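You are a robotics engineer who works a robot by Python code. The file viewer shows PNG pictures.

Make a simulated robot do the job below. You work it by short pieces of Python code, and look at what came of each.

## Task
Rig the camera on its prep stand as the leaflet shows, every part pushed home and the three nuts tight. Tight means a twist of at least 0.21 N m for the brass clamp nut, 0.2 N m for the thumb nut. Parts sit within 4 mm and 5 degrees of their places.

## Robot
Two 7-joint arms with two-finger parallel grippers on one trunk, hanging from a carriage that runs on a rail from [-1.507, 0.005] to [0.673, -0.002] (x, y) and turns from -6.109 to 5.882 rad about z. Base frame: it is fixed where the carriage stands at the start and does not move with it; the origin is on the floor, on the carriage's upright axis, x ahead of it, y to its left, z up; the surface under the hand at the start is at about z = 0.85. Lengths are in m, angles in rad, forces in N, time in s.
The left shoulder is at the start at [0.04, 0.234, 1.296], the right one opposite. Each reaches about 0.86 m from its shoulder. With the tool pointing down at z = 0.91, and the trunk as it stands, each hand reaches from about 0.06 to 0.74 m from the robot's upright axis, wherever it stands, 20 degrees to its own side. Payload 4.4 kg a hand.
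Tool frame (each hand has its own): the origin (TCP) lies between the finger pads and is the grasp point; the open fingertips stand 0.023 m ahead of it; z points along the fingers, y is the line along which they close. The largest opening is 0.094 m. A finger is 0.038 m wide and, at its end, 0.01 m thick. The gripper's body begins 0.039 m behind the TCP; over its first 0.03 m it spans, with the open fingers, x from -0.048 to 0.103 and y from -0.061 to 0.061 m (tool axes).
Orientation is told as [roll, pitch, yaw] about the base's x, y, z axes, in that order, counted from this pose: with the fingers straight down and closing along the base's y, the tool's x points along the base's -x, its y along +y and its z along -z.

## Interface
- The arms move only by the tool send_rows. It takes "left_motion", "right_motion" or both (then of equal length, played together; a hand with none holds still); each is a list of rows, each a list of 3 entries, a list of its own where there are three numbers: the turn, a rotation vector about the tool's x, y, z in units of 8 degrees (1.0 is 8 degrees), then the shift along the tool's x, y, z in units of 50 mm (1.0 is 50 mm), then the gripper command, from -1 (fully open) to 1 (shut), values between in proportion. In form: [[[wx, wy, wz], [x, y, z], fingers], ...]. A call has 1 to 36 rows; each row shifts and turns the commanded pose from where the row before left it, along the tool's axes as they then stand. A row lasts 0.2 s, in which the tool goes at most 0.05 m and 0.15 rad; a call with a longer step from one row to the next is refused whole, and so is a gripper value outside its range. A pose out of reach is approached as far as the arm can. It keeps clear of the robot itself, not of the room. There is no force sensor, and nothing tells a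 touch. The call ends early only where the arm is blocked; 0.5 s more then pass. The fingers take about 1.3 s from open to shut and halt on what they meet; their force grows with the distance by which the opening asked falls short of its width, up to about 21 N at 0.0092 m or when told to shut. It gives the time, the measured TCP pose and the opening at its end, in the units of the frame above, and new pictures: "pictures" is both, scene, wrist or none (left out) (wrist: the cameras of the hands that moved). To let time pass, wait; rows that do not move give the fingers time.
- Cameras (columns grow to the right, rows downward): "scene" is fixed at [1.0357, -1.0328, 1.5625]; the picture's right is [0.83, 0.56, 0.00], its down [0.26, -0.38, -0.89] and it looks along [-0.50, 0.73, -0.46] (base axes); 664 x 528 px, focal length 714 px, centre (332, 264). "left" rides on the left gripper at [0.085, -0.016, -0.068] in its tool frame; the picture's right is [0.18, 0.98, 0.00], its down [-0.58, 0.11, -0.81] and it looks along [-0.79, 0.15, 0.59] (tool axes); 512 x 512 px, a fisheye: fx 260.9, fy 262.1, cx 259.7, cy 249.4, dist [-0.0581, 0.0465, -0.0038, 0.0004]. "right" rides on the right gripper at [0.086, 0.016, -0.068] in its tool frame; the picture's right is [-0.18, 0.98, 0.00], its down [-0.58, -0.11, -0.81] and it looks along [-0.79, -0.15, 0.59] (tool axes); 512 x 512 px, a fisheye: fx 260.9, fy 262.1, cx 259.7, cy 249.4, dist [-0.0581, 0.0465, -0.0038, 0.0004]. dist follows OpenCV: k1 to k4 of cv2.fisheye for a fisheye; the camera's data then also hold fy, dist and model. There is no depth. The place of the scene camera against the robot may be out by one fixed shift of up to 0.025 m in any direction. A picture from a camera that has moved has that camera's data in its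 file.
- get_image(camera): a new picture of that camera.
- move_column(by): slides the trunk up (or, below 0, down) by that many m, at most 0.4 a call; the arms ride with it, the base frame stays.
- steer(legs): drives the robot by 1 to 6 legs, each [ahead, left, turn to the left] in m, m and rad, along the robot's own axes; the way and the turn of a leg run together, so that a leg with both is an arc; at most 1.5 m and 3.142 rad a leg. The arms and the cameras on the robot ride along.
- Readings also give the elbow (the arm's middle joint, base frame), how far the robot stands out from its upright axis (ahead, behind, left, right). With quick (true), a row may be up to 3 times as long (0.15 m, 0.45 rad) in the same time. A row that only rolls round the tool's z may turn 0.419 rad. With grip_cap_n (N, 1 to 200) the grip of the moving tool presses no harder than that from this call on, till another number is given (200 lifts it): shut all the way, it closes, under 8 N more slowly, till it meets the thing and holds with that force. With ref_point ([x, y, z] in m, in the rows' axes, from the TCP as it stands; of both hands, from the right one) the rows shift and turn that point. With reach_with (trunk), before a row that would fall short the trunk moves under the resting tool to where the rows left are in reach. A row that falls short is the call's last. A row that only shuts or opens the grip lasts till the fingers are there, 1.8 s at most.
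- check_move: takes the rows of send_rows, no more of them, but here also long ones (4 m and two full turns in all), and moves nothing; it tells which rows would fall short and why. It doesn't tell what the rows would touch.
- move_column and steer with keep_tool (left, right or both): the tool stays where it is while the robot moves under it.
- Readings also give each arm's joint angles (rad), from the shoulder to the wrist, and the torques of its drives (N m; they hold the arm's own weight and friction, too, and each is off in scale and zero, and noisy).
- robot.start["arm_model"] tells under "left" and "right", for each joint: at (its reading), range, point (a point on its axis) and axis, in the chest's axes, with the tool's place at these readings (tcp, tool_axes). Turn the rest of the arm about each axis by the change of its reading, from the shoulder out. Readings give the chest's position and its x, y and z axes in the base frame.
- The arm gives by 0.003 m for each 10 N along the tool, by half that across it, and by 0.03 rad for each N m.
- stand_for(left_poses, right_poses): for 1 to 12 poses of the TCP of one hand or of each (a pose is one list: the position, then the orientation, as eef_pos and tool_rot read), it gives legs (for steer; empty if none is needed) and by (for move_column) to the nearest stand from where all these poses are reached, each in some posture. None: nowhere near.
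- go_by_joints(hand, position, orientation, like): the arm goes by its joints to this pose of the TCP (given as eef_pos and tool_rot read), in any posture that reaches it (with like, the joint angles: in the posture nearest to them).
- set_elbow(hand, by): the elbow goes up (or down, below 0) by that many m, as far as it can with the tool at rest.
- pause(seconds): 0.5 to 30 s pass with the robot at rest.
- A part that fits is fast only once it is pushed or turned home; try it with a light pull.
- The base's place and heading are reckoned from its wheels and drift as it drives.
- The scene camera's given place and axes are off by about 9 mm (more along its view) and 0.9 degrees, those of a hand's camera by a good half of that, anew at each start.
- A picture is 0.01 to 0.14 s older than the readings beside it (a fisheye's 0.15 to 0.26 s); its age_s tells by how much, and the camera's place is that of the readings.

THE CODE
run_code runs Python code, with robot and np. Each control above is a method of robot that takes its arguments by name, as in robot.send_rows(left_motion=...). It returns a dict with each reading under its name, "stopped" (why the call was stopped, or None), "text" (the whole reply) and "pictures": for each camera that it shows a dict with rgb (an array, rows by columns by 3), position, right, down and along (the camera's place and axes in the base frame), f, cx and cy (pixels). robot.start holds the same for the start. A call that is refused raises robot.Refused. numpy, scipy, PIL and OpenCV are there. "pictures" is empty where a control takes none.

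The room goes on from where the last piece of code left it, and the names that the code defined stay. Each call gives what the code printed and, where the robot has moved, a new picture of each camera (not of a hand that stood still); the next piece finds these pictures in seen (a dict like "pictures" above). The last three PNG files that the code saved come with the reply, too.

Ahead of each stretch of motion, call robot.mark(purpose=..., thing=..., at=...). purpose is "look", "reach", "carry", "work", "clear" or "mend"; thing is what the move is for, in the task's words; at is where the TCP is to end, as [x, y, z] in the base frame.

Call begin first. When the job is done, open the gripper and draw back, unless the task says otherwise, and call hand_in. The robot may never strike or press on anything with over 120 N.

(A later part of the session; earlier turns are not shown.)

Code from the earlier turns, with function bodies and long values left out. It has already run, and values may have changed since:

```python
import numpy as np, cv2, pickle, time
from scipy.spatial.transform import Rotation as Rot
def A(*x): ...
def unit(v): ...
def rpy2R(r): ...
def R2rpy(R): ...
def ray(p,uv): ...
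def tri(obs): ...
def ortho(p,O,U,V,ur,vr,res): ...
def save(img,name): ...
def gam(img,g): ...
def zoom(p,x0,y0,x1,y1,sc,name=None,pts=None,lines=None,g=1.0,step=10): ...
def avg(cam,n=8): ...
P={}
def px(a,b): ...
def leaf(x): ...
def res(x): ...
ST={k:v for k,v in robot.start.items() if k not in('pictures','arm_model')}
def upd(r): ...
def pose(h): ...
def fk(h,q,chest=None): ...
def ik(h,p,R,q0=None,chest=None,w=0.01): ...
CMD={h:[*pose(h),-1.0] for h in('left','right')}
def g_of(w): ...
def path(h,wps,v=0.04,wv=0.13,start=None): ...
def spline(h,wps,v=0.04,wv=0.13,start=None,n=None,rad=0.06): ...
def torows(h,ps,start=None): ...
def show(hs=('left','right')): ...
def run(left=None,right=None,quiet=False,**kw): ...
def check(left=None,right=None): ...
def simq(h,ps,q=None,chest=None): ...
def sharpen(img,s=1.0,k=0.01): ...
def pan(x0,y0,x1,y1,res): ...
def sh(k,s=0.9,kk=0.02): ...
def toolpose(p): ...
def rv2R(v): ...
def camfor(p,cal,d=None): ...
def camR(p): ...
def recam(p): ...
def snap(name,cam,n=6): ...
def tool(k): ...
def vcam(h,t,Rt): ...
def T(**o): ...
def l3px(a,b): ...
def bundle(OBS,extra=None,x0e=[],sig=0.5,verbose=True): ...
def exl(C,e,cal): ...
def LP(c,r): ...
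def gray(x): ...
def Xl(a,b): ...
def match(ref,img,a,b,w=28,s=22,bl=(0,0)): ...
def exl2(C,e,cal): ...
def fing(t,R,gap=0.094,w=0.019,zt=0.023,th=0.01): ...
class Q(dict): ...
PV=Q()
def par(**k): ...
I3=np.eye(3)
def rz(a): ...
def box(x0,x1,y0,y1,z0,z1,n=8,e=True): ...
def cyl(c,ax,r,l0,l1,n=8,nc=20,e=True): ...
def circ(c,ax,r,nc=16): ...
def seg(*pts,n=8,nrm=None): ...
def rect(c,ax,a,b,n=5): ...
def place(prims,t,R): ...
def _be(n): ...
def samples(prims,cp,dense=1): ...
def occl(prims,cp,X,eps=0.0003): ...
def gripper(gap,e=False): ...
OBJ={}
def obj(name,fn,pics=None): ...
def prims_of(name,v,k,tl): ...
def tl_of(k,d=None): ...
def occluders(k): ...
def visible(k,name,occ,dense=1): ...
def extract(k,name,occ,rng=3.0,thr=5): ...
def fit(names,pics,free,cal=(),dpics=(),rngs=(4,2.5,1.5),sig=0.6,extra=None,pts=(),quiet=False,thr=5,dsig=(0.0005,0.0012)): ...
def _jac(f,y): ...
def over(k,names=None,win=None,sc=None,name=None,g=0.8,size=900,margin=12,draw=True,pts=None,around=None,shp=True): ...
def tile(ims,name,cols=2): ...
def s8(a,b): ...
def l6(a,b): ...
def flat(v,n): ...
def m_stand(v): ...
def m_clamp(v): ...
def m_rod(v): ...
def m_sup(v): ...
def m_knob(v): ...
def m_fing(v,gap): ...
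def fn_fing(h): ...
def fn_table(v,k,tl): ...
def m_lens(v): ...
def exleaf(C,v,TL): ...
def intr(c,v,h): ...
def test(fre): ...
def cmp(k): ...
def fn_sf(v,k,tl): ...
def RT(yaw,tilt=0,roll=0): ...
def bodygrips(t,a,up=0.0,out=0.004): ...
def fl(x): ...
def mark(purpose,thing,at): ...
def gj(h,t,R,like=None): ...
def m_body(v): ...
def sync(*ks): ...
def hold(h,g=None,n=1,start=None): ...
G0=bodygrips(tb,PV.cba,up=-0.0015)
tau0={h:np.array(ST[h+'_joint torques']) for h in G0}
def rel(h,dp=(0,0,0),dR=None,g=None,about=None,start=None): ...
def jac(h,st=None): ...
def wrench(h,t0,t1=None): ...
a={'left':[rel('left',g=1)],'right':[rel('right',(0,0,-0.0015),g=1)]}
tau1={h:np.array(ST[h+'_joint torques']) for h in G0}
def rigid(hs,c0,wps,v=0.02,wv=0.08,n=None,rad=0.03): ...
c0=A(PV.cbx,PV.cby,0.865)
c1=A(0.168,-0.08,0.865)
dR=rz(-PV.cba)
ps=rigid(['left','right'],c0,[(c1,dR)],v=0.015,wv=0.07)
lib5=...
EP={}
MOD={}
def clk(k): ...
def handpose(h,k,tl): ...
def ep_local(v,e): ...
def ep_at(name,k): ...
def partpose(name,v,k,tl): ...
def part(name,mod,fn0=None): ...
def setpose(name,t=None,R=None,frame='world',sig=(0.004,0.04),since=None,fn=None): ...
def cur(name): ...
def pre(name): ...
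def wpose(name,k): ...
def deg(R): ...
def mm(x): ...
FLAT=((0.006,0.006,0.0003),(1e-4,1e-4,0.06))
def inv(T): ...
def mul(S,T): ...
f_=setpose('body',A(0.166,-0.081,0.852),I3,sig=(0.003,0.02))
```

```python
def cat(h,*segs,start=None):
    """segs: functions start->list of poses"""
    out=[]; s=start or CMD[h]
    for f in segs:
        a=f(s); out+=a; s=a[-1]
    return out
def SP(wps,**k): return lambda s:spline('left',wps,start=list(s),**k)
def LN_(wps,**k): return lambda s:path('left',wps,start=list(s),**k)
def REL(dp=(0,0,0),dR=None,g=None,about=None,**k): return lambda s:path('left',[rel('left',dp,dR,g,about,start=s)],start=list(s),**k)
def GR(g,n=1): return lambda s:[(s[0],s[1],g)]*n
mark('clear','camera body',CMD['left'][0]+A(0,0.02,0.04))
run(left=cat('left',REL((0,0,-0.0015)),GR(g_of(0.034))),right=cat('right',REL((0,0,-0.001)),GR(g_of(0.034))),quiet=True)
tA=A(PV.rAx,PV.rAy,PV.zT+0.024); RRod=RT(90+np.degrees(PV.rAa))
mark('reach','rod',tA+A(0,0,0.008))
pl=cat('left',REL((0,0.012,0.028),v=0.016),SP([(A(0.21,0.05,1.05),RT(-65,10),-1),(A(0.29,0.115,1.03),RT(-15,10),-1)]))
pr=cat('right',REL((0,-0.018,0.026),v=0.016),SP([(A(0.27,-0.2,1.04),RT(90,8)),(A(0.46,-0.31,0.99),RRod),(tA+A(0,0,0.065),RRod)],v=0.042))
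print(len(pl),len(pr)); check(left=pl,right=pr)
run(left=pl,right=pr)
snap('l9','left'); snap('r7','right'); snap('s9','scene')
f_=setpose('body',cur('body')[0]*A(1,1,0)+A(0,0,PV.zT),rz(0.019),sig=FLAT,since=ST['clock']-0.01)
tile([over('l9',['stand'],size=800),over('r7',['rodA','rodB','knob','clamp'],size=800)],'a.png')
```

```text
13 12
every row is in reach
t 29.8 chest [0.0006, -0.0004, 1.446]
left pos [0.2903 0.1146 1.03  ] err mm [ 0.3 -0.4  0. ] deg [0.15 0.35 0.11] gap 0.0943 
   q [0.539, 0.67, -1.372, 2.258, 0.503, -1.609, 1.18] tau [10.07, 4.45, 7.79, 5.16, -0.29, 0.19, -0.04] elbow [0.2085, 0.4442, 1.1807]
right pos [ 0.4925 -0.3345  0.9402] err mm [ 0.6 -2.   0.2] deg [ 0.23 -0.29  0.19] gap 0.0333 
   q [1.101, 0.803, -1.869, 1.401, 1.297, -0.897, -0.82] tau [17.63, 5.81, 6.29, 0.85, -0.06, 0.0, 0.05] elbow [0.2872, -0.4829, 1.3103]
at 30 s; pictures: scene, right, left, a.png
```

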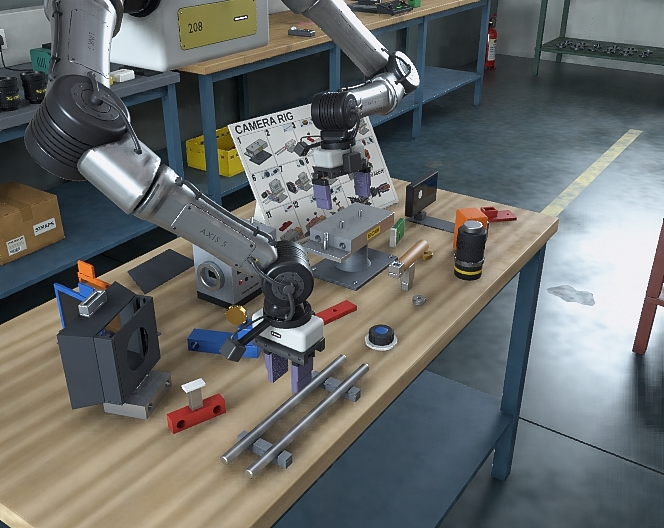

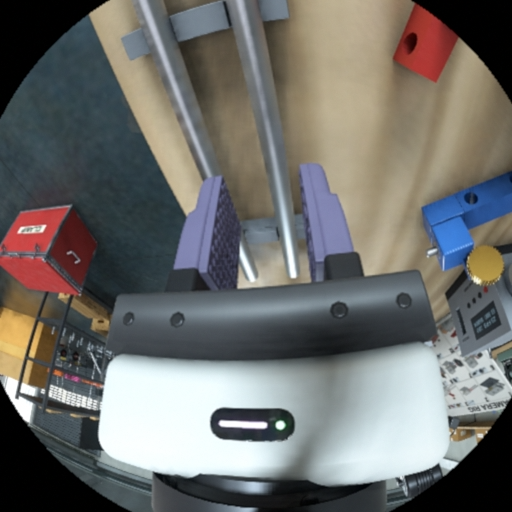

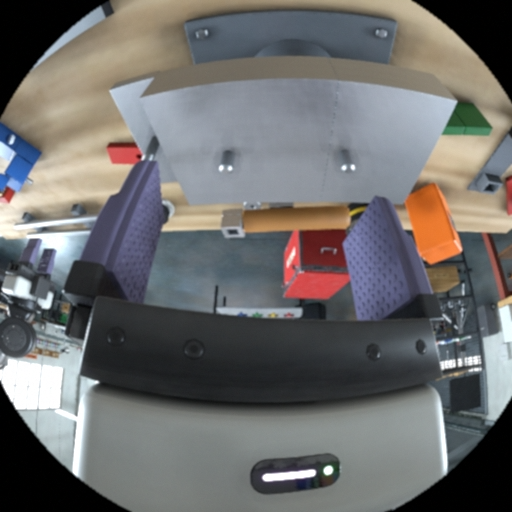

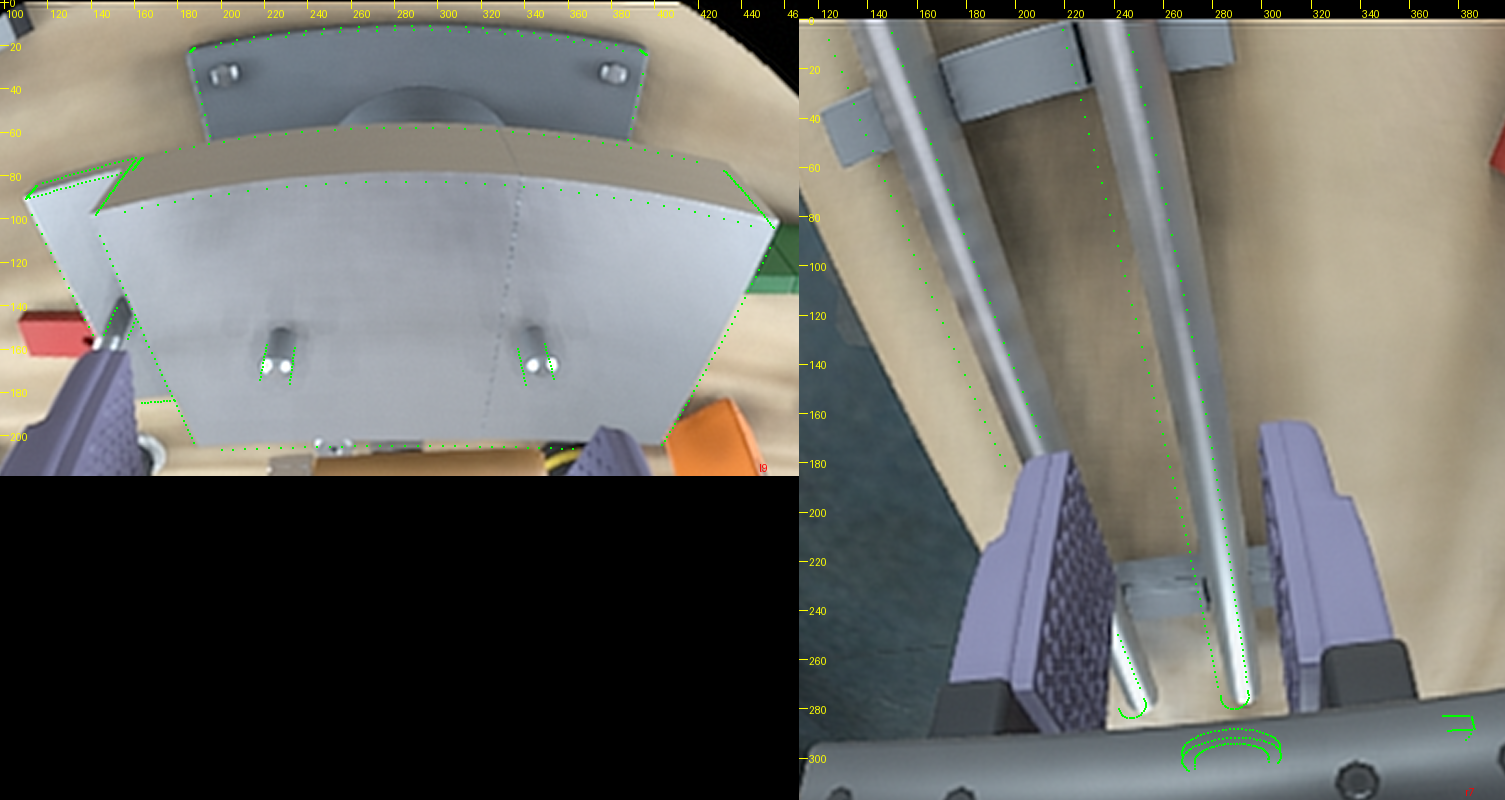

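```python
src=open('lib4.py').read()
src=src.replace("    if p['cam']!='scene': F&=np.hypot(uv[:,0]-p['cx'],uv[:,1]-p['cy'])<284","    if p['cam']!='scene': F&=(np.hypot(uv[:,0]-p['cx'],uv[:,1]-p['cy'])<284)&(uv[:,1]<np.interp(uv[:,0],*MASK[p['cam']])-3)")
src=src.replace("pr=pr+cv2.remap(p['sm'],","pr=pr+cv2.remap(img,")
src=src.replace("    i=np.where(F)[0]; uv=uv[i]; tg=","""    img=p['sm']
    if name in CHROMA:
        a=img+8; img=(250*(a/a.mean(2,keepdims=True)-1)).astype(np.float32)
    i=np.where(F)[0]; uv=uv[i]; tg=""")
open('lib4.py','w').write(src)
def reload4(*fn):
    import re
    for n in fn:
        m=re.search(r'^def '+n+r'\(.*?(?=^\S)',src+'\n#',re.S|re.M); exec(m.group(0),globals())
MASK={'left':([0,60,95,260,430,470,511],[400,340,297,316,320,400,420]),'right':([0,100,117,270,418,445,511],[400,340,294,286,270,330,400])}
CHROMA={'rodA','rodB'}
reload4('visible','extract')
par(rAx=(0.4885,.01),rBx=(0.533,.01),r_z=(0.024,.003),r_l=(0.149,.003))
PV['rAa']=PV['rBa']=-0.007
fit(['stand'],['l9'],[],dpics=['l9'],rngs=(6,3),dsig=(0.002,0.005))
fit(['rodA','rodB','sup'],['s1','r0','r1','r7','l0','l1'],['rA*','rB*','r_z','r_l'],dpics=['r7'],rngs=(6,3,2),dsig=(0.001,0.004))
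setpose('body',frame='gone',since=21); setpose('body',A(0.1676,-0.0799,PV.zT),rz(0.019),sig=FLAT,since=25.6)
OBJ['stand']['pics']=lambda k:k not in('s0','s3','s4','l3','l4','s5','s6')
s=fit(['stand','body','clamp','knob'],['s1','s8','s9','l2','l5','l8','l9','r6','l0','l1'],['st*','s_*',pre('body')],dpics=['l2','l5','l8','l9','r6','l0','l1'],rngs=(2.5,2),dsig=(0.001,0.004))
tile([over('l9',['stand'],size=800),over('r7',['rodA','rodB','sup'],size=800),over('s1',['rodA','rodB'],size=800),over('r6',['stand'],size=600)],'a.png')
```

```text
l9 [ 2.5 -0.2  0.7  4.2  5.3 -6.6]; n {'l9': 146} rms 0.77
rAx=490.1(0.2) rAy=-333.1(0.6) rAa=-5.8(2.2) rBx=534.1(0.2) rBy=-333.2(0.7) rBa=-8.1(2.4) r_l=150.9(0.5) r_z=20.5(0.2)
r7 [ 1.  -1.2 -0.8 -0.7 -1.7 -1.5]; n {'s1': 224, 'r0': 193, 'r1': 170, 'r7': 73, 'l0': 75, 'l1': 94} rms 0.4
stx=305.1(0.1) sty=49.6(0.1) sta=-4.2(1.2) s_w=50.1(0.1) s_l=171.0(0.3) s_h=111.6(0.2) s_t=34.5(0.2) s_lipl=34.9(0.2) s_liph=86.6(0.2) s_bw=65.1(0.2) s_b0=1.8(0.3) s_b1=170.3(0.6) s_bh=8.3(0.3) s_hz=94.2(0.3) s_hx=30.2(0.3) s_hr=7.1(0.2) s_p1=40.2(0.3) s_p2=111.2(0.3) s_pr=4.0(0.0) s_ph=16.0(3.0) s_sy=-16.4(0.2) s_sh=124.0(4.0) s_sr=4.0(0.0) s_cr=35.0(4.0) body2_x=-0.2(0.1) body2_y=-0.0(0.2) body2_z=0.4(0.1) body2_rx=-0.0(0.1) body2_ry=-0.0(0.1) body2_rz=-0.7(1.5)
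l2 [ 1.5  0.7  0.5 -1.6 -3.1 -1.8]; l5 [ 0.8  1.6  1.   1.9  0.3 -4.2]; l8 [ 2.4 -0.2 -0.8  4.4 -0.9 -1.6]; l9 [ 2.5  0.6  0.6 -2.7  0.5 -8.7]; r6 [ 1.9  0.2 -0.8 -2.8 -1.2  2.1]; l0 [ 1.   0.5 -0.6  3.  -3.4  0.5]; l1 [ 0.8  0.1  0.1  0.3 -3.3  0.7]; n {'s1': 524, 's8': 547, 's9': 421, 'l2': 302, 'l5': 221, 'l8': 261, 'l9': 198, 'r6': 361, 'l0': 175, 'l1': 158} rms 0.51
at 30 s; pictures: a.png
```

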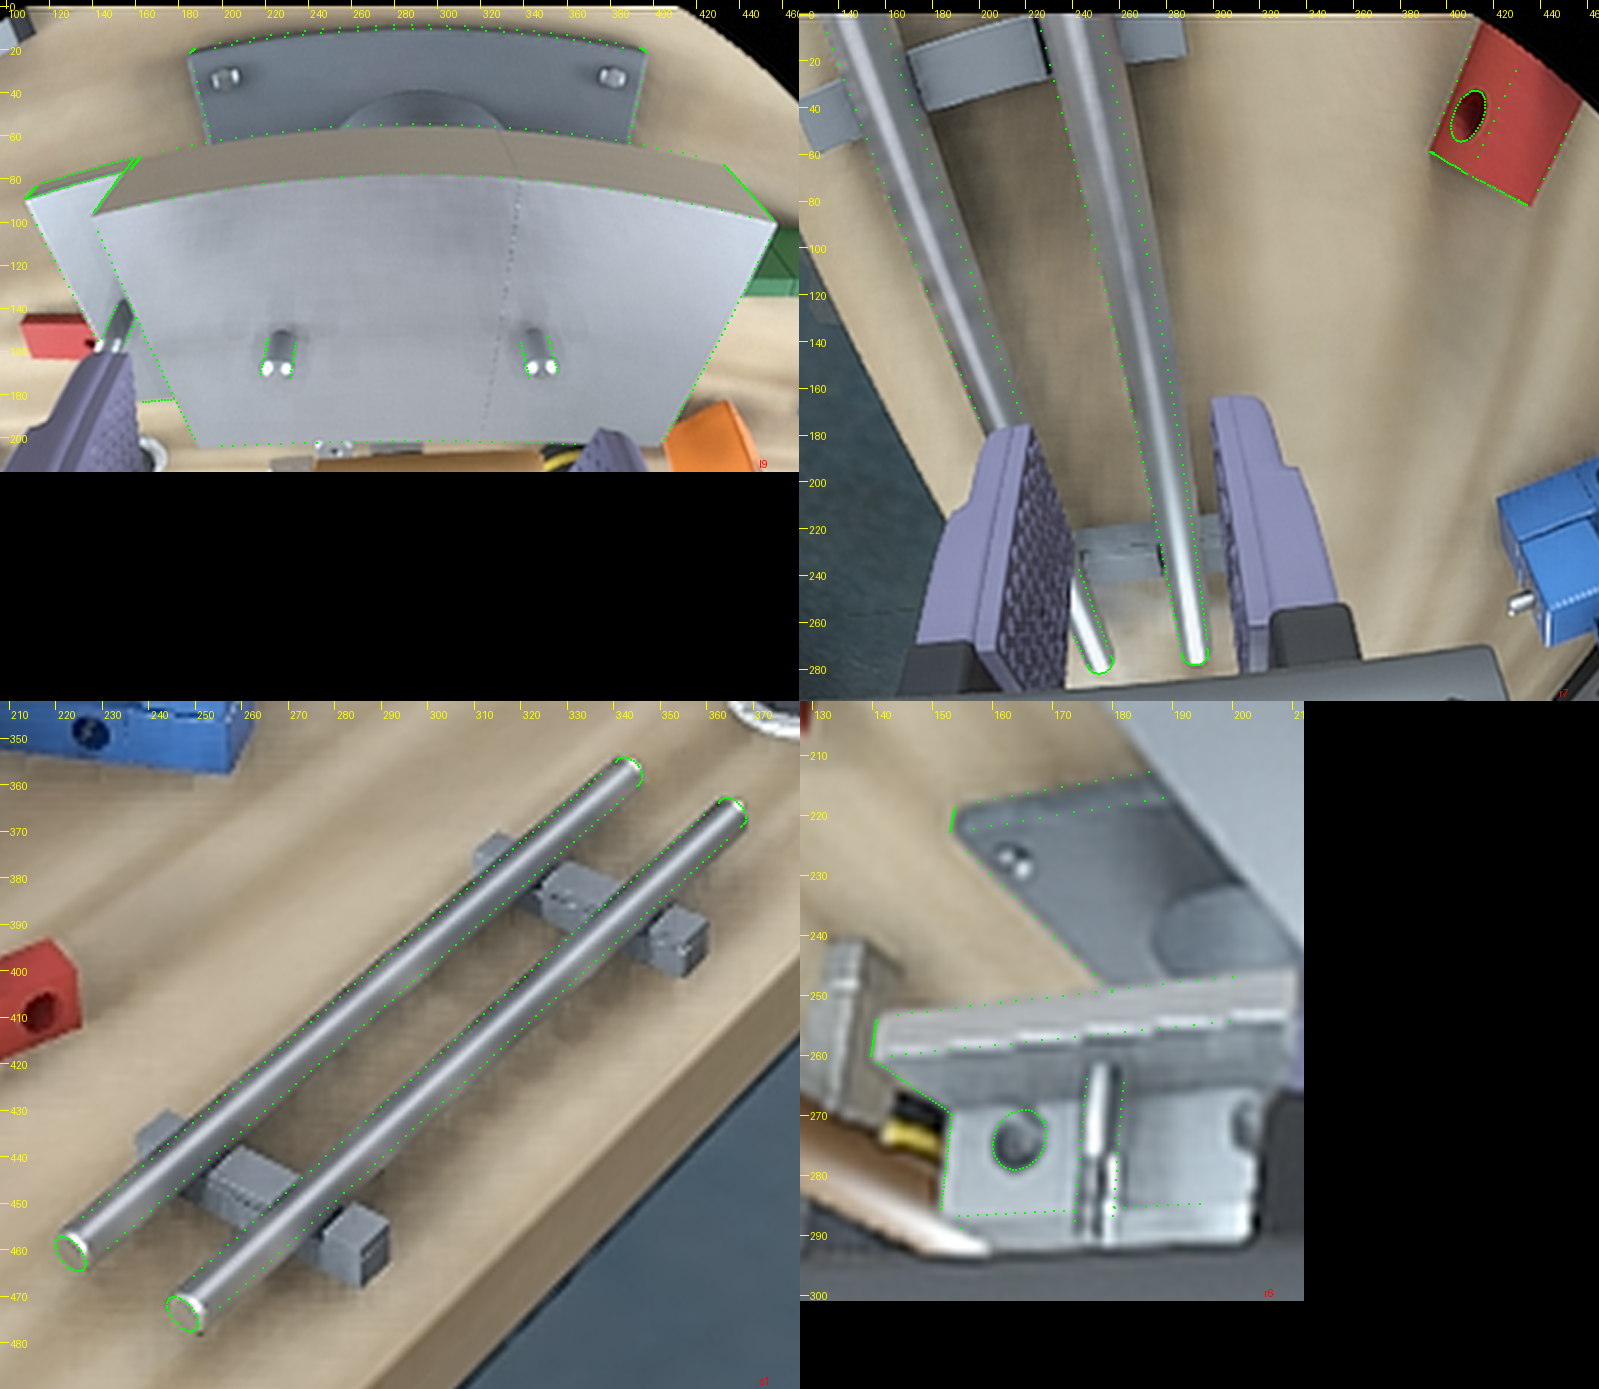

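```python
def off(k):
    t,R=tool(k); c=P[k]['cmd']; return t-c[0],R@c[1].T
print(mm(off('r7')[0]),deg(off('r7')[1]))
RRod=RT(90-0.4)
gA=A(PV.rAx-0.0013,PV.rAy+0.001,0.8805)
run(right=cat('right',SP([(gA,RRod,g_of(0.03))],v=0.02),GR(1)))
snap('r8','right',4); snap('s10','scene',6)
tile([over('r8',['rodA','rodB','sup'],size=800),over('s10',['rodA','rodB'],size=800)],'a.png')
```

```text
[ 1.2 -2.1 -0.3] [ 0.21 -0.36  0.06]
t 31.6 chest [0.0006, 0.0, 1.4483]
right pos [ 0.4871 -0.334   0.8804] err mm [-1.7 -1.9 -0.1] deg [ 0.17 -0.23  0.12] gap 0.014 
   q [0.998, 0.703, -1.881, 1.208, 1.325, -0.794, -0.89] tau [17.27, 5.56, 5.1, 0.48, 0.12, -0.23, 0.01] elbow [0.2914, -0.4536, 1.2758]
at 32 s; pictures: scene, right, a.png
```

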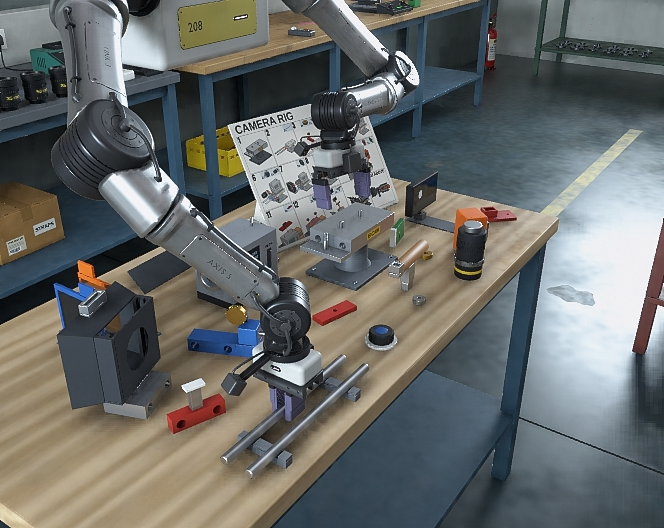

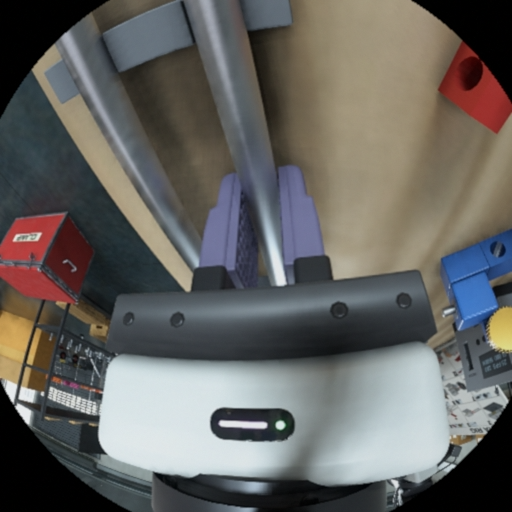

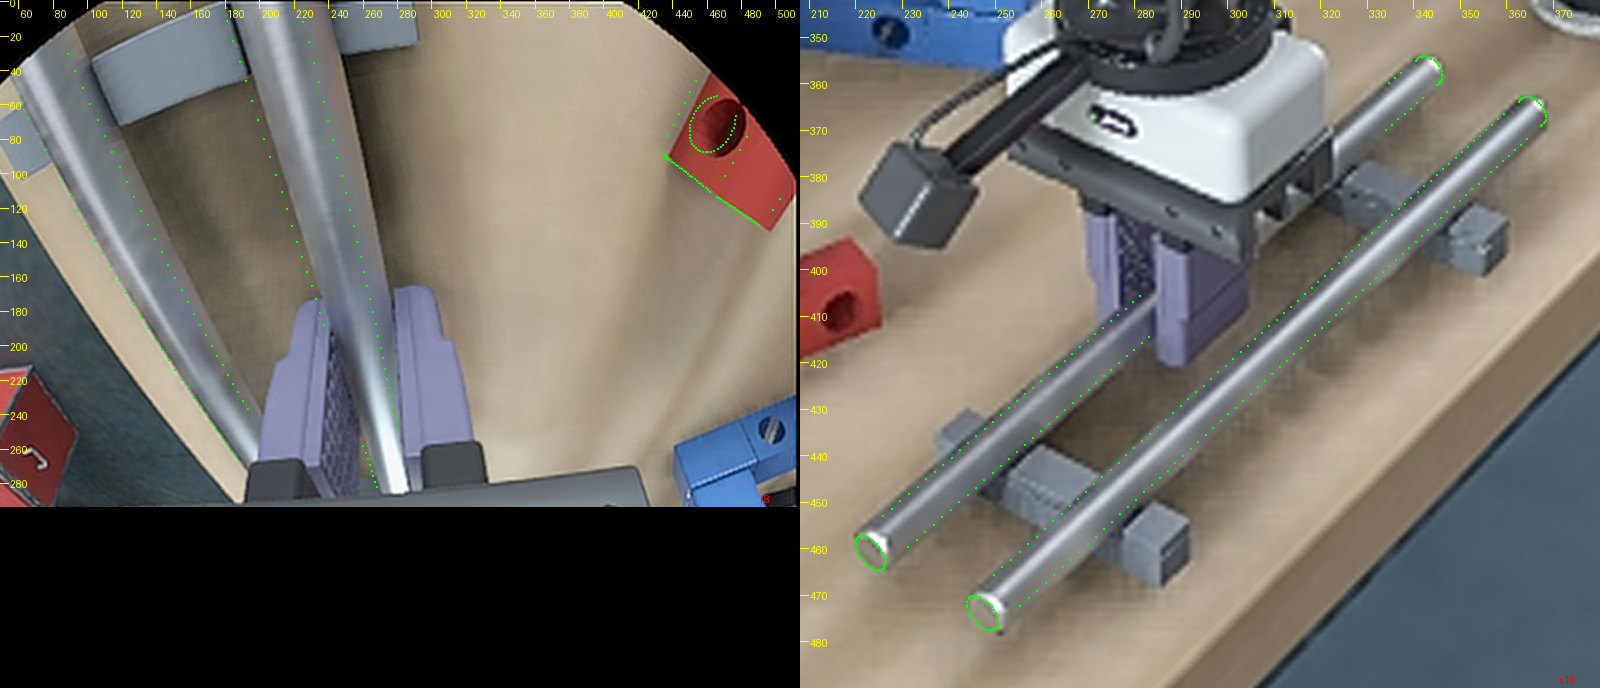

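```python
par(r_r=(0.0073,0.0003)); CHROMA=set()
PV['rAx']-=0.0008; PV['rBx']-=0.0005; PV['r_z']=0.022
fit(['sup'],['r8'],[],dpics=['r8'],rngs=(6,3),dsig=(0.001,0.004))
fit(['rodA','rodB','sup'],['s1','r7','r8'],['rA*','rB*','r_z','r_r'],dpics=['r7','r8'],rngs=(3,2,1.5),dsig=(0.001,0.004),thr=3)
tile([over('r8',['rodA','rodB','sup'],size=900),over('s10',['rodA','rodB'],size=700)],'a.png')
T_=mul(inv(tool('r8')),cur('rodA')); print('rod in tool',mm(T_[0]),T_[1][:,1])
```

```text
r8 [ 1.2 -0.1 -1.8  0.9 -1.4  0.1]; n {'r8': 29} rms 0.52
rAx=488.8(0.3) rAy=-332.9(0.6) rAa=-7.2(1.5) rBx=533.8(0.3) rBy=-333.2(0.6) rBa=-8.0(1.6) r_r=7.5(0.0) r_z=19.3(0.4)
r7 [ 1.  -1.1 -0.4  1.4 -2.   1.2]; r8 [ 1.5 -0.2 -1.2  1.  -2.6  1. ]; n {'s1': 246, 'r7': 114, 'r8': 66} rms 0.34
rod in tool [-0.4  0.   8.9] [-1.     -0.003   0.0045]
at 32 s; pictures: a.png
```

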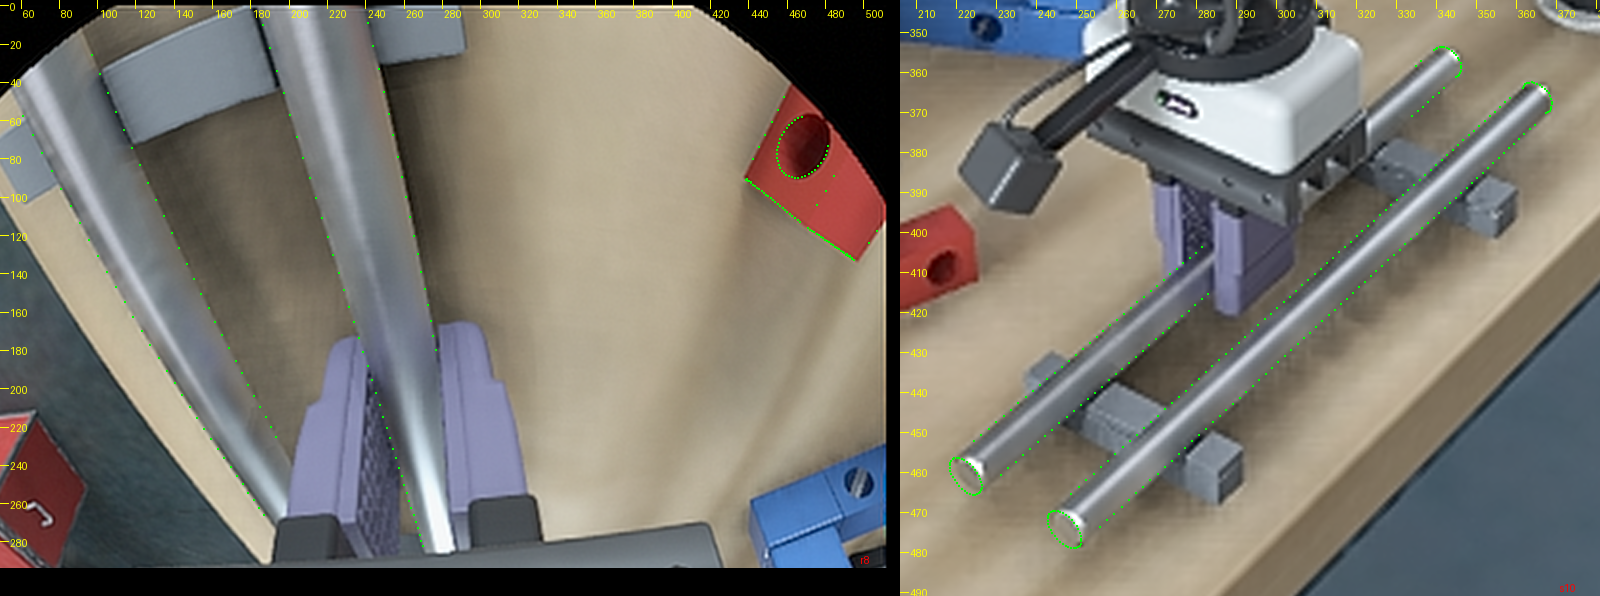

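```python
par(r_r=(0.0075,0.00002),r_l=(0.15,0.0005))
fA=setpose('rodA',*T_,frame='right',sig=(0.001,0.005),since=ST['clock']+0.01)
def standT(): return flat(PV,'st')
def hole(s): t,R=standT(); return t+R@A(s*0.03,0,PV.s_hz)
def toolfor(name,t,R): return mul((np.asarray(t,float),R),inv(cur(name)))
Rs=standT()[1]
tgt=toolfor('rodA',hole(-1)+Rs@A(0,-0.15-0.02,0.003),Rs); o=A(0.0012,-0.001,-0.0008)
print(tgt[0],R2rpy(tgt[1]))
mark('carry','rod',tgt[0])
pr=cat('right',REL((0,0,0.02),v=0.012),SP([(A(0.47,-0.31,0.965),RRod),(A(0.29,-0.165,0.985),tgt[1]),(tgt[0]-o+A(0,-0.02,0.012),tgt[1])],v=0.04),LN_([(tgt[0]-o,tgt[1])],v=0.012))
run(right=pr)
snap('l10','left'); snap('r9','right'); snap('s11','scene',8)
P['l10']['d']=P['l9']['d'].copy(); recam(P['l10'])
tile([over('l10',['rodA','stand'],size=750,around=(hole(-1)+A(0,-0.04,0),0.07)),over('r9',['rodA','stand','body','clamp'],size=750),over('s11',['rodA','stand'],size=750,around=(hole(-1)+A(0,-0.02,0),0.06))],'a.png')
```

```text
[ 0.2743 -0.1207  0.9571] [-0.0047 -0.0044  1.5696]
t 34.7 chest [-0.0, -0.0002, 1.4451]
right pos [ 0.2735 -0.1186  0.957 ] err mm [ 0.4  1.1 -0.9] deg [-0.08  0.27 -0.21] gap 0.0139 
   q [0.929, 0.6, -1.943, 2.058, 0.712, -1.257, 0.141] tau [13.85, 3.07, 5.82, 4.64, 0.05, 0.04, -0.03] elbow [0.2945, -0.4221, 1.2416]
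at 35 s; pictures: scene, right, a.png
```

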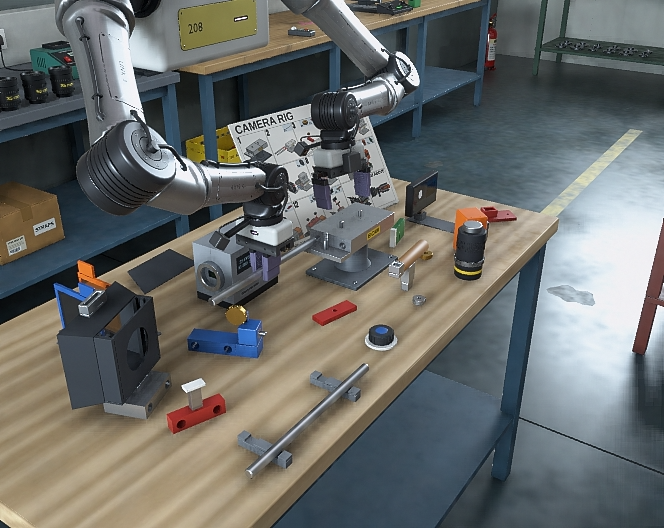

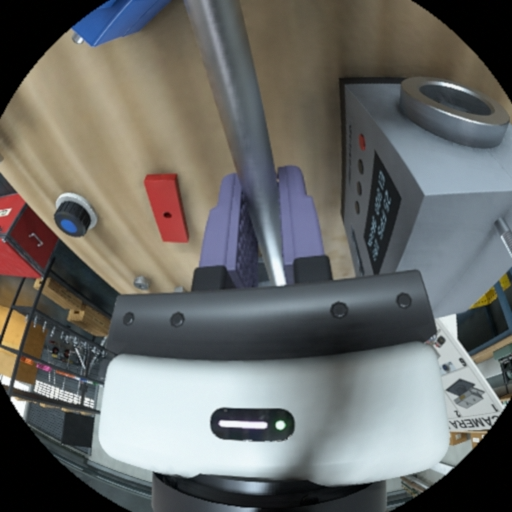

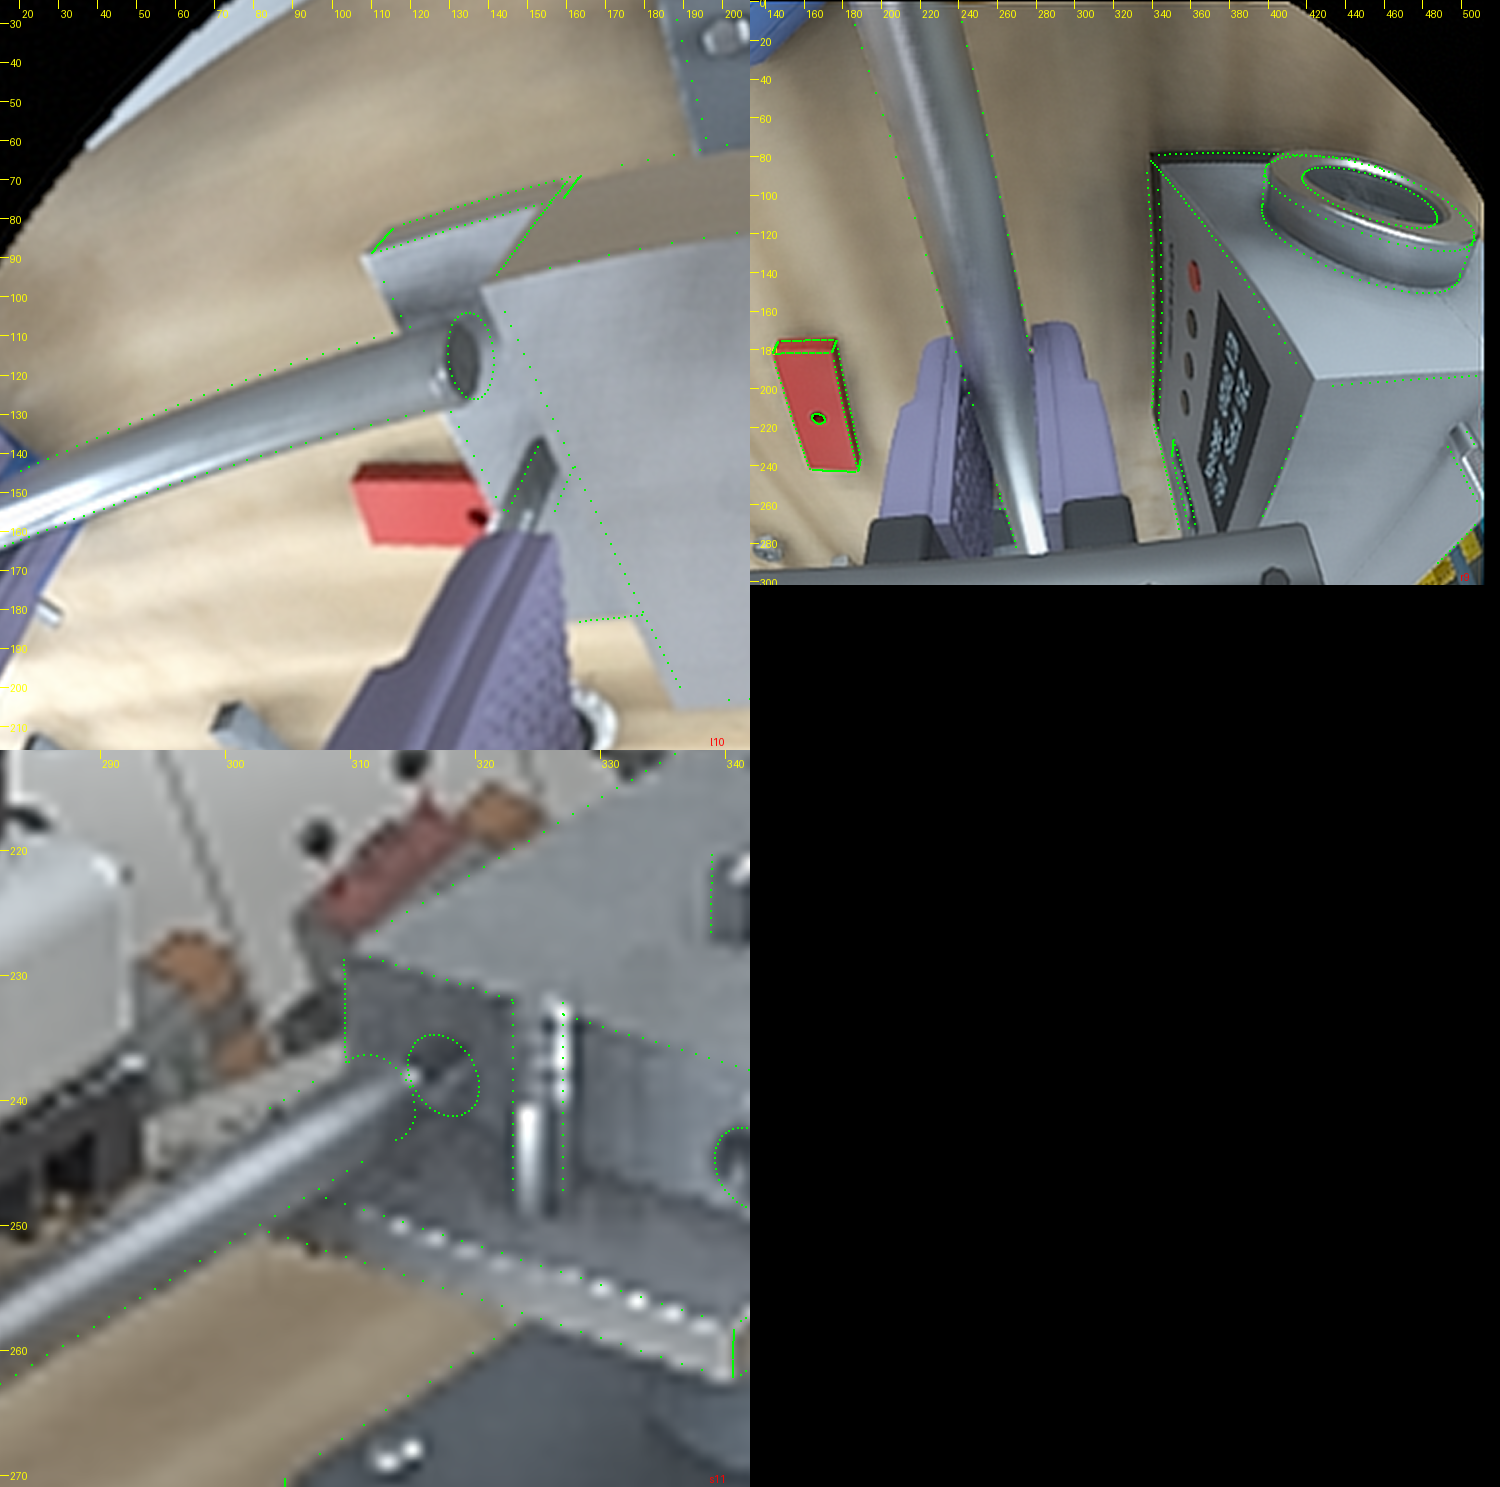

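```python
def live(name,k,sig=(0.002,0.01)):
    """free the part's world pose at this instant"""
    t,R=wpose(name,k); return setpose(name,t,R,sig=sig,since=clk(k))
def instand(T): return mul(inv(standT()),T)
fit(['stand','body','clamp','knob'],['l10','r9'],[],dpics=['l10','r9'],rngs=(5,3,2),dsig=(0.001,0.004))
f_=live('rodA','r9',sig=(0.002,(0.01,1e-4,0.01)))
fit(['rodA','stand','body','clamp','knob'],['l10','r9','s11'],[f_],dpics=['l10','r9'],rngs=(3,2,1.5),dsig=(0.001,0.004),thr=3)
t,R=instand(cur('rodA')); print('tip',mm(t+R@A(0,.15,0)),'dir',mm(R[:,1]),'hole z',mm(PV.s_hz),mm(off('r9')[0]),deg(off('r9')[1]))
tile([over('l10',['rodA','stand'],size=750,around=(hole(-1)+A(0,-0.04,0),0.07)),over('s11',['rodA','stand'],size=750,around=(hole(-1)+A(0,-0.04,0),0.08))],'a.png')
```

```text
l10 [ 2.4  2.  -0.7 -0.5  2.4  1.9]; r9 [ 0.6  1.6  0.1 -2.5 -0.1  2. ]; n {'l10': 187, 'r9': 308} rms 0.57
rodA2_x=0.2(0.1) rodA2_y=-0.3(0.4) rodA2_z=-0.4(0.3) rodA2_rx=3.6(2.5) rodA2_ry=-0.0(0.1) rodA2_rz=-2.3(1.5)
l10 [ 2.3  1.9 -0.7 -0.   1.8  1.5]; r9 [ 0.6  1.5  0.2 -2.1  0.4  2. ]; n {'l10': 218, 'r9': 322, 's11': 533} rms 0.46
tip [-29.7 -16.7  97.1] dir [   4.5 1000.     0. ] hole z 94.2 [ 0.7  2.6 -0.5] [-0.18  0.27 -0.13]
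at 35 s; pictures: a.png
```

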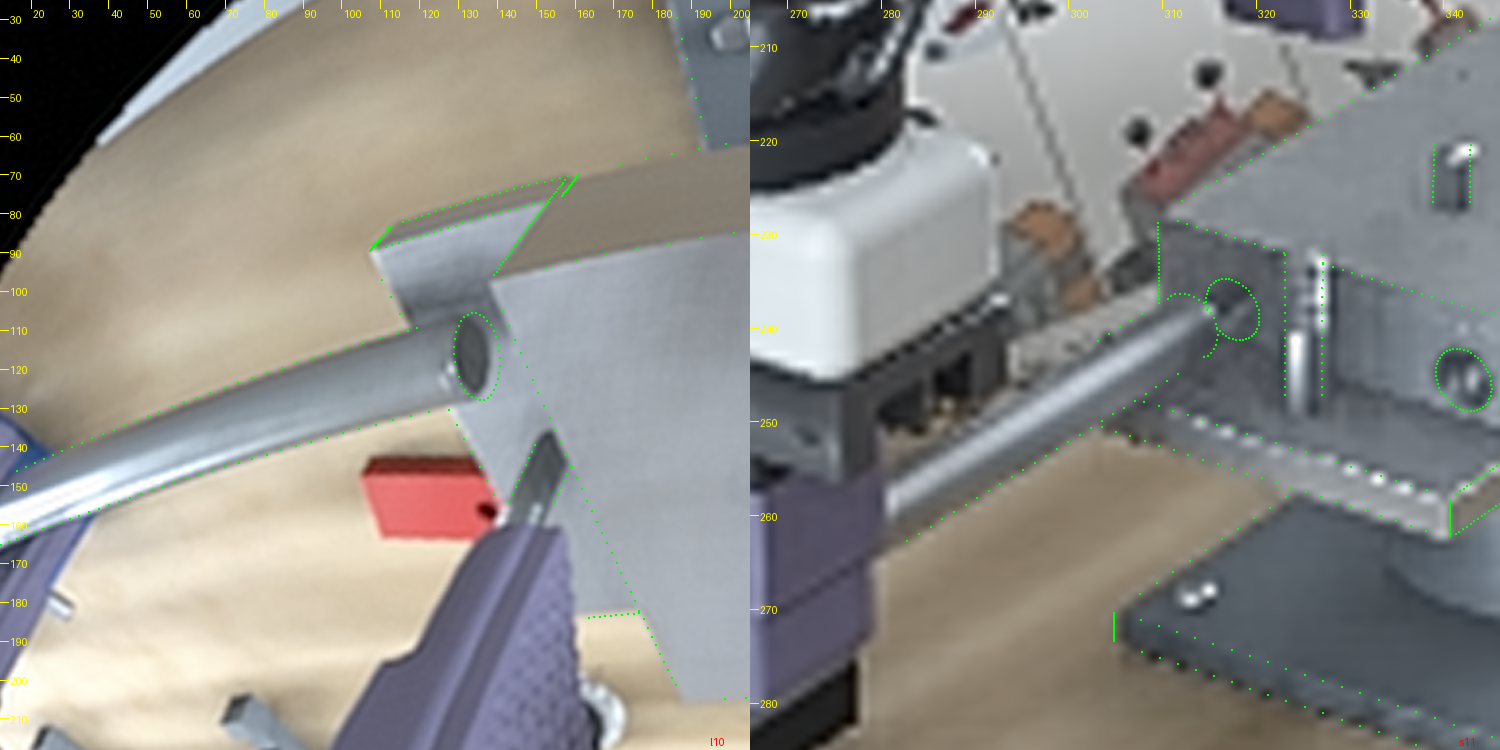

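```python
Rs=standT()[1]
def tau(h): return np.array(ST[h+'_joint torques'])
mark('work','rod',CMD['right'][0]+A(0,0.085,-0.003))
run(right=cat('right',REL(Rs@A(0.0,0.008,-0.0029),rz(0.003),v=0.005),REL(Rs@A(0,0.004,0),v=0.004)))
t0=tau('right')
run(right=cat('right',REL(Rs@A(0,0.014,0),v=0.0035)))
print(wrench('right',t0))
snap('l11','left',4); snap('r10','right',4)
tile([over('l11',['stand'],size=750,around=(hole(-1)+A(0,-0.02,0),0.05),draw=False)],'a.png')
```

```text
t 35.6 chest [-0.0, -0.0001, 1.4451]
right pos [ 0.2721 -0.1079  0.9549] err mm [-1.1 -0.2 -0.1] deg [-0.03  0.21 -0.03] gap 0.0139 
   q [0.922, 0.571, -1.939, 2.039, 0.714, -1.264, 0.141] tau [12.89, 2.15, 5.6, 4.5, 0.03, 0.03, -0.02] elbow [0.2994, -0.4105, 1.2377]
t 36.8 chest [-0.0, -0.0, 1.4451]
right pos [ 0.2737 -0.0928  0.9538] err mm [ 0.5  0.9 -1.2] deg [-0.08  0.38 -0.03] gap 0.0139 
   q [0.915, 0.531, -1.927, 2.019, 0.721, -1.281, 0.154] tau [13.7, 1.79, 5.55, 4.72, 0.05, -0.01, 0.0] elbow [0.2987, -0.3967, 1.229]
[ 0.09 -0.23 -1.02  0.09  0.01  0.01]
at 37 s; pictures: scene, right, a.png
```

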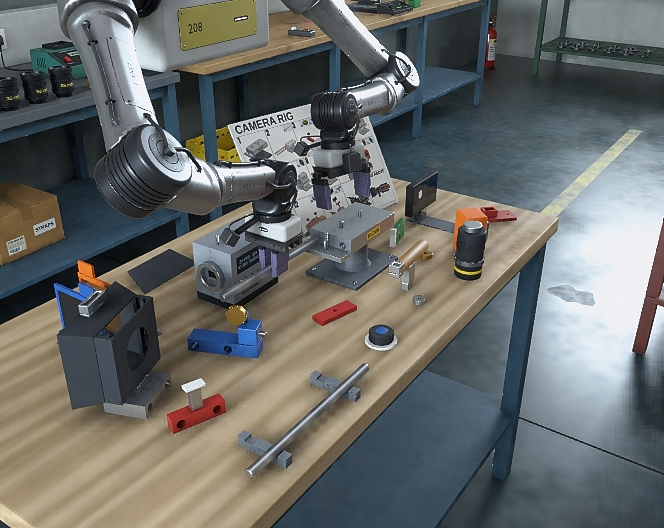

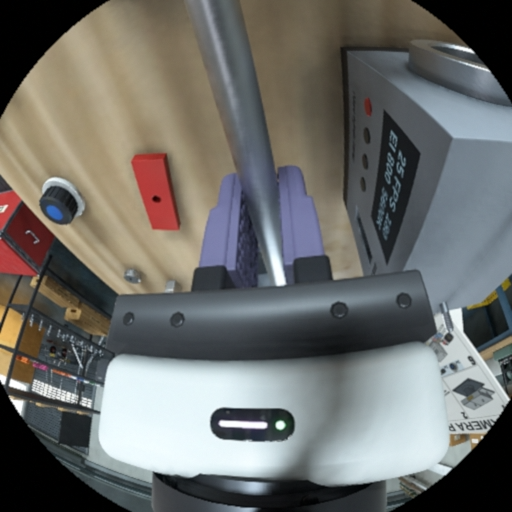

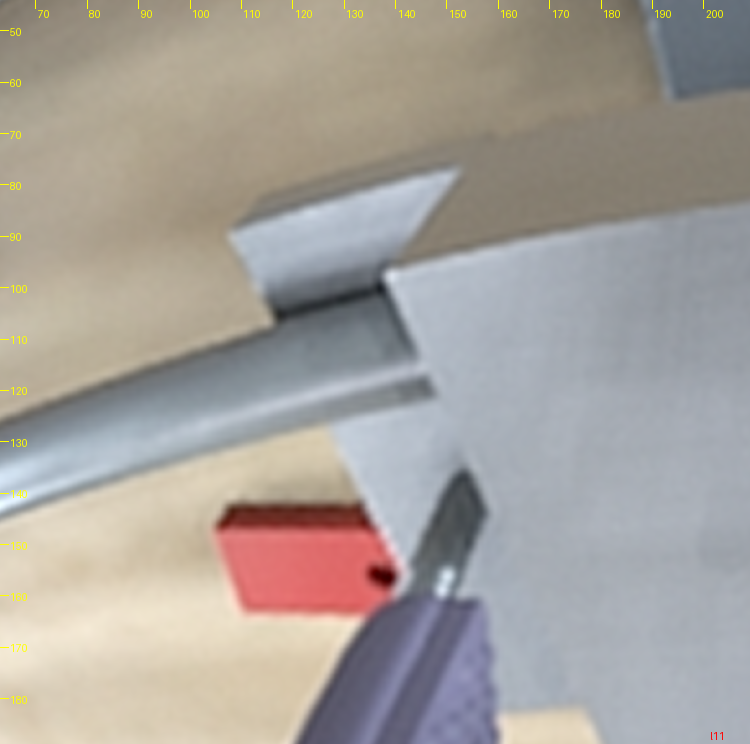

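```python
run(right=cat('right',REL(Rs@A(0,0.06,0),v=0.012)))
print(wrench('right',t0))
run(right=cat('right',GR(g_of(0.022)),REL(Rs@A(0,-0.03,0),v=0.015),GR(1)),quiet=True)
t1=tau('right')
run(right=cat('right',REL(Rs@A(0,0.024,0),v=0.008)))
print(wrench('right',t0),wrench('right',t1))
```

```text
t 38.2 chest [-0.0003, -0.0, 1.4451]
right pos [ 0.2735 -0.0326  0.9549] err mm [ 0.   1.1 -0.1] deg [0.09 0.04 0.14] gap 0.0139 
   q [0.89, 0.377, -1.888, 1.937, 0.745, -1.342, 0.192] tau [14.99, 0.34, 7.12, 3.67, -0.32, -0.31, 0.24] elbow [0.3121, -0.3483, 1.21]
[-3.09 -5.58 -0.91  1.14 -0.02  0.26]
t 41.5 chest [-0.0001, -0.0004, 1.4451]
right pos [ 0.2747 -0.0403  0.9555] err mm [ 1.2 -0.6  0.5] deg [-0.03  0.1   0.19] gap 0.0139 
   q [0.897, 0.394, -1.899, 1.95, 0.745, -1.332, 0.192] tau [13.61, -0.08, 5.74, 3.49, -0.06, 0.11, 0.03] elbow [0.313, -0.3486, 1.2165]
[-1.89 -6.36  3.5   0.93 -0.2   0.04] [-2.48 -4.73  4.33  0.6  -0.31 -0.01]
at 41 s; pictures: scene, right
```

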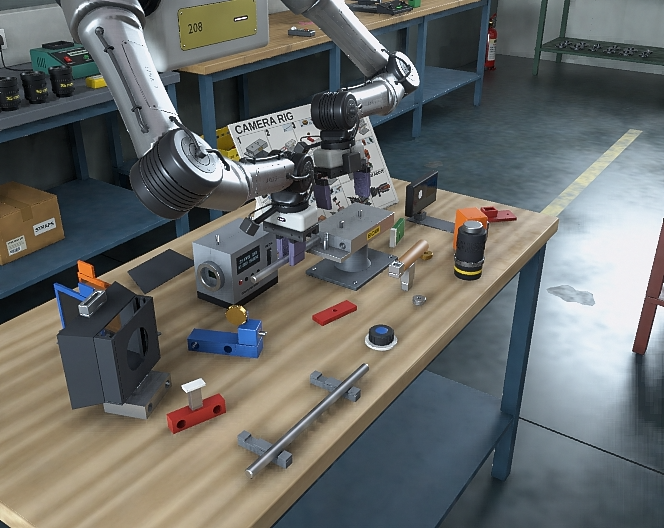

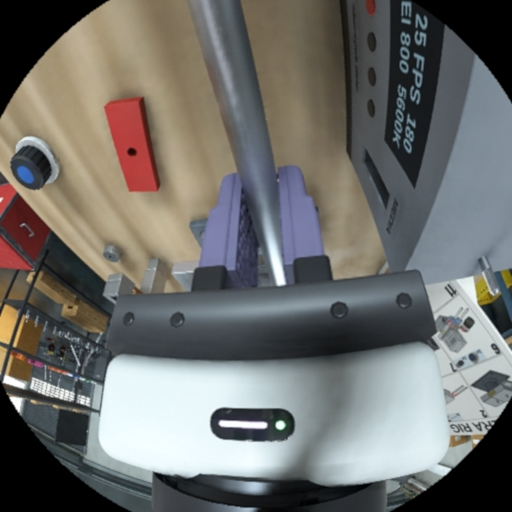

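```python
def force(h,t0,t1=None,at=None):
    t1=tau(h) if t1 is None else t1; J=jac(h); w=1/A(.5,.5,.3,.3,.1,.12,.05); Jf=J[:3]
    if at is not None:
        r=np.asarray(at)-pose(h)[0]; Jf=Jf+np.cross(J[3:].T,r).T
    return np.round(np.linalg.lstsq(Jf.T*w[:,None],-(t1-t0)*w,rcond=None)[0],1)
def push(h,d,t0,n=1,v=0.004,lim=None,at=None):
    d=np.asarray(d,float)
    for i in range(n):
        r=run(**{h:cat(h,REL(d,v=v))},quiet=True); F=force(h,t0,at=at); e=pose(h)[0]-CMD[h][0]
        print('pos',mm(pose(h)[0]),'err',mm(e),deg(pose(h)[1]@CMD[h][1].T),'F',F,'gap',ST[h+'_finger_gap'])
        if r['stopped'] or(lim and -F@unit(d)>lim): break
push('right',Rs@A(0,0.005,0),t0,n=3,lim=22)
snap('s12','scene',8); snap('r11','right',3)
endA=hole(-1)+Rs@A(0,-0.2,0)
over('s12',['stand'],size=800,around=(endA,0.04),pts=[endA,endA+A(0,0.01,0),endA-A(0,0.01,0)],name='a.png');
```

```text
pos [273.8 -36.2 955.6] err [ 0.3 -1.5  0.6] [-0.03 -0.02  0.19] F [-0.8 -2.7  2.6] gap 0.0139
pos [273.6 -34.3 956.3] err [ 0.1 -4.6  1.3] [-0.08 -0.02  0.08] F [-0.5 -5.3  2.3] gap 0.0139
pos [273.5 -34.2 956.4] err [-0.  -9.5  1.4] [-0.08 -0.02  0.08] F [ -0.9 -15.    2.4] gap 0.014
at 43 s; pictures: scene, right, a.png
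```

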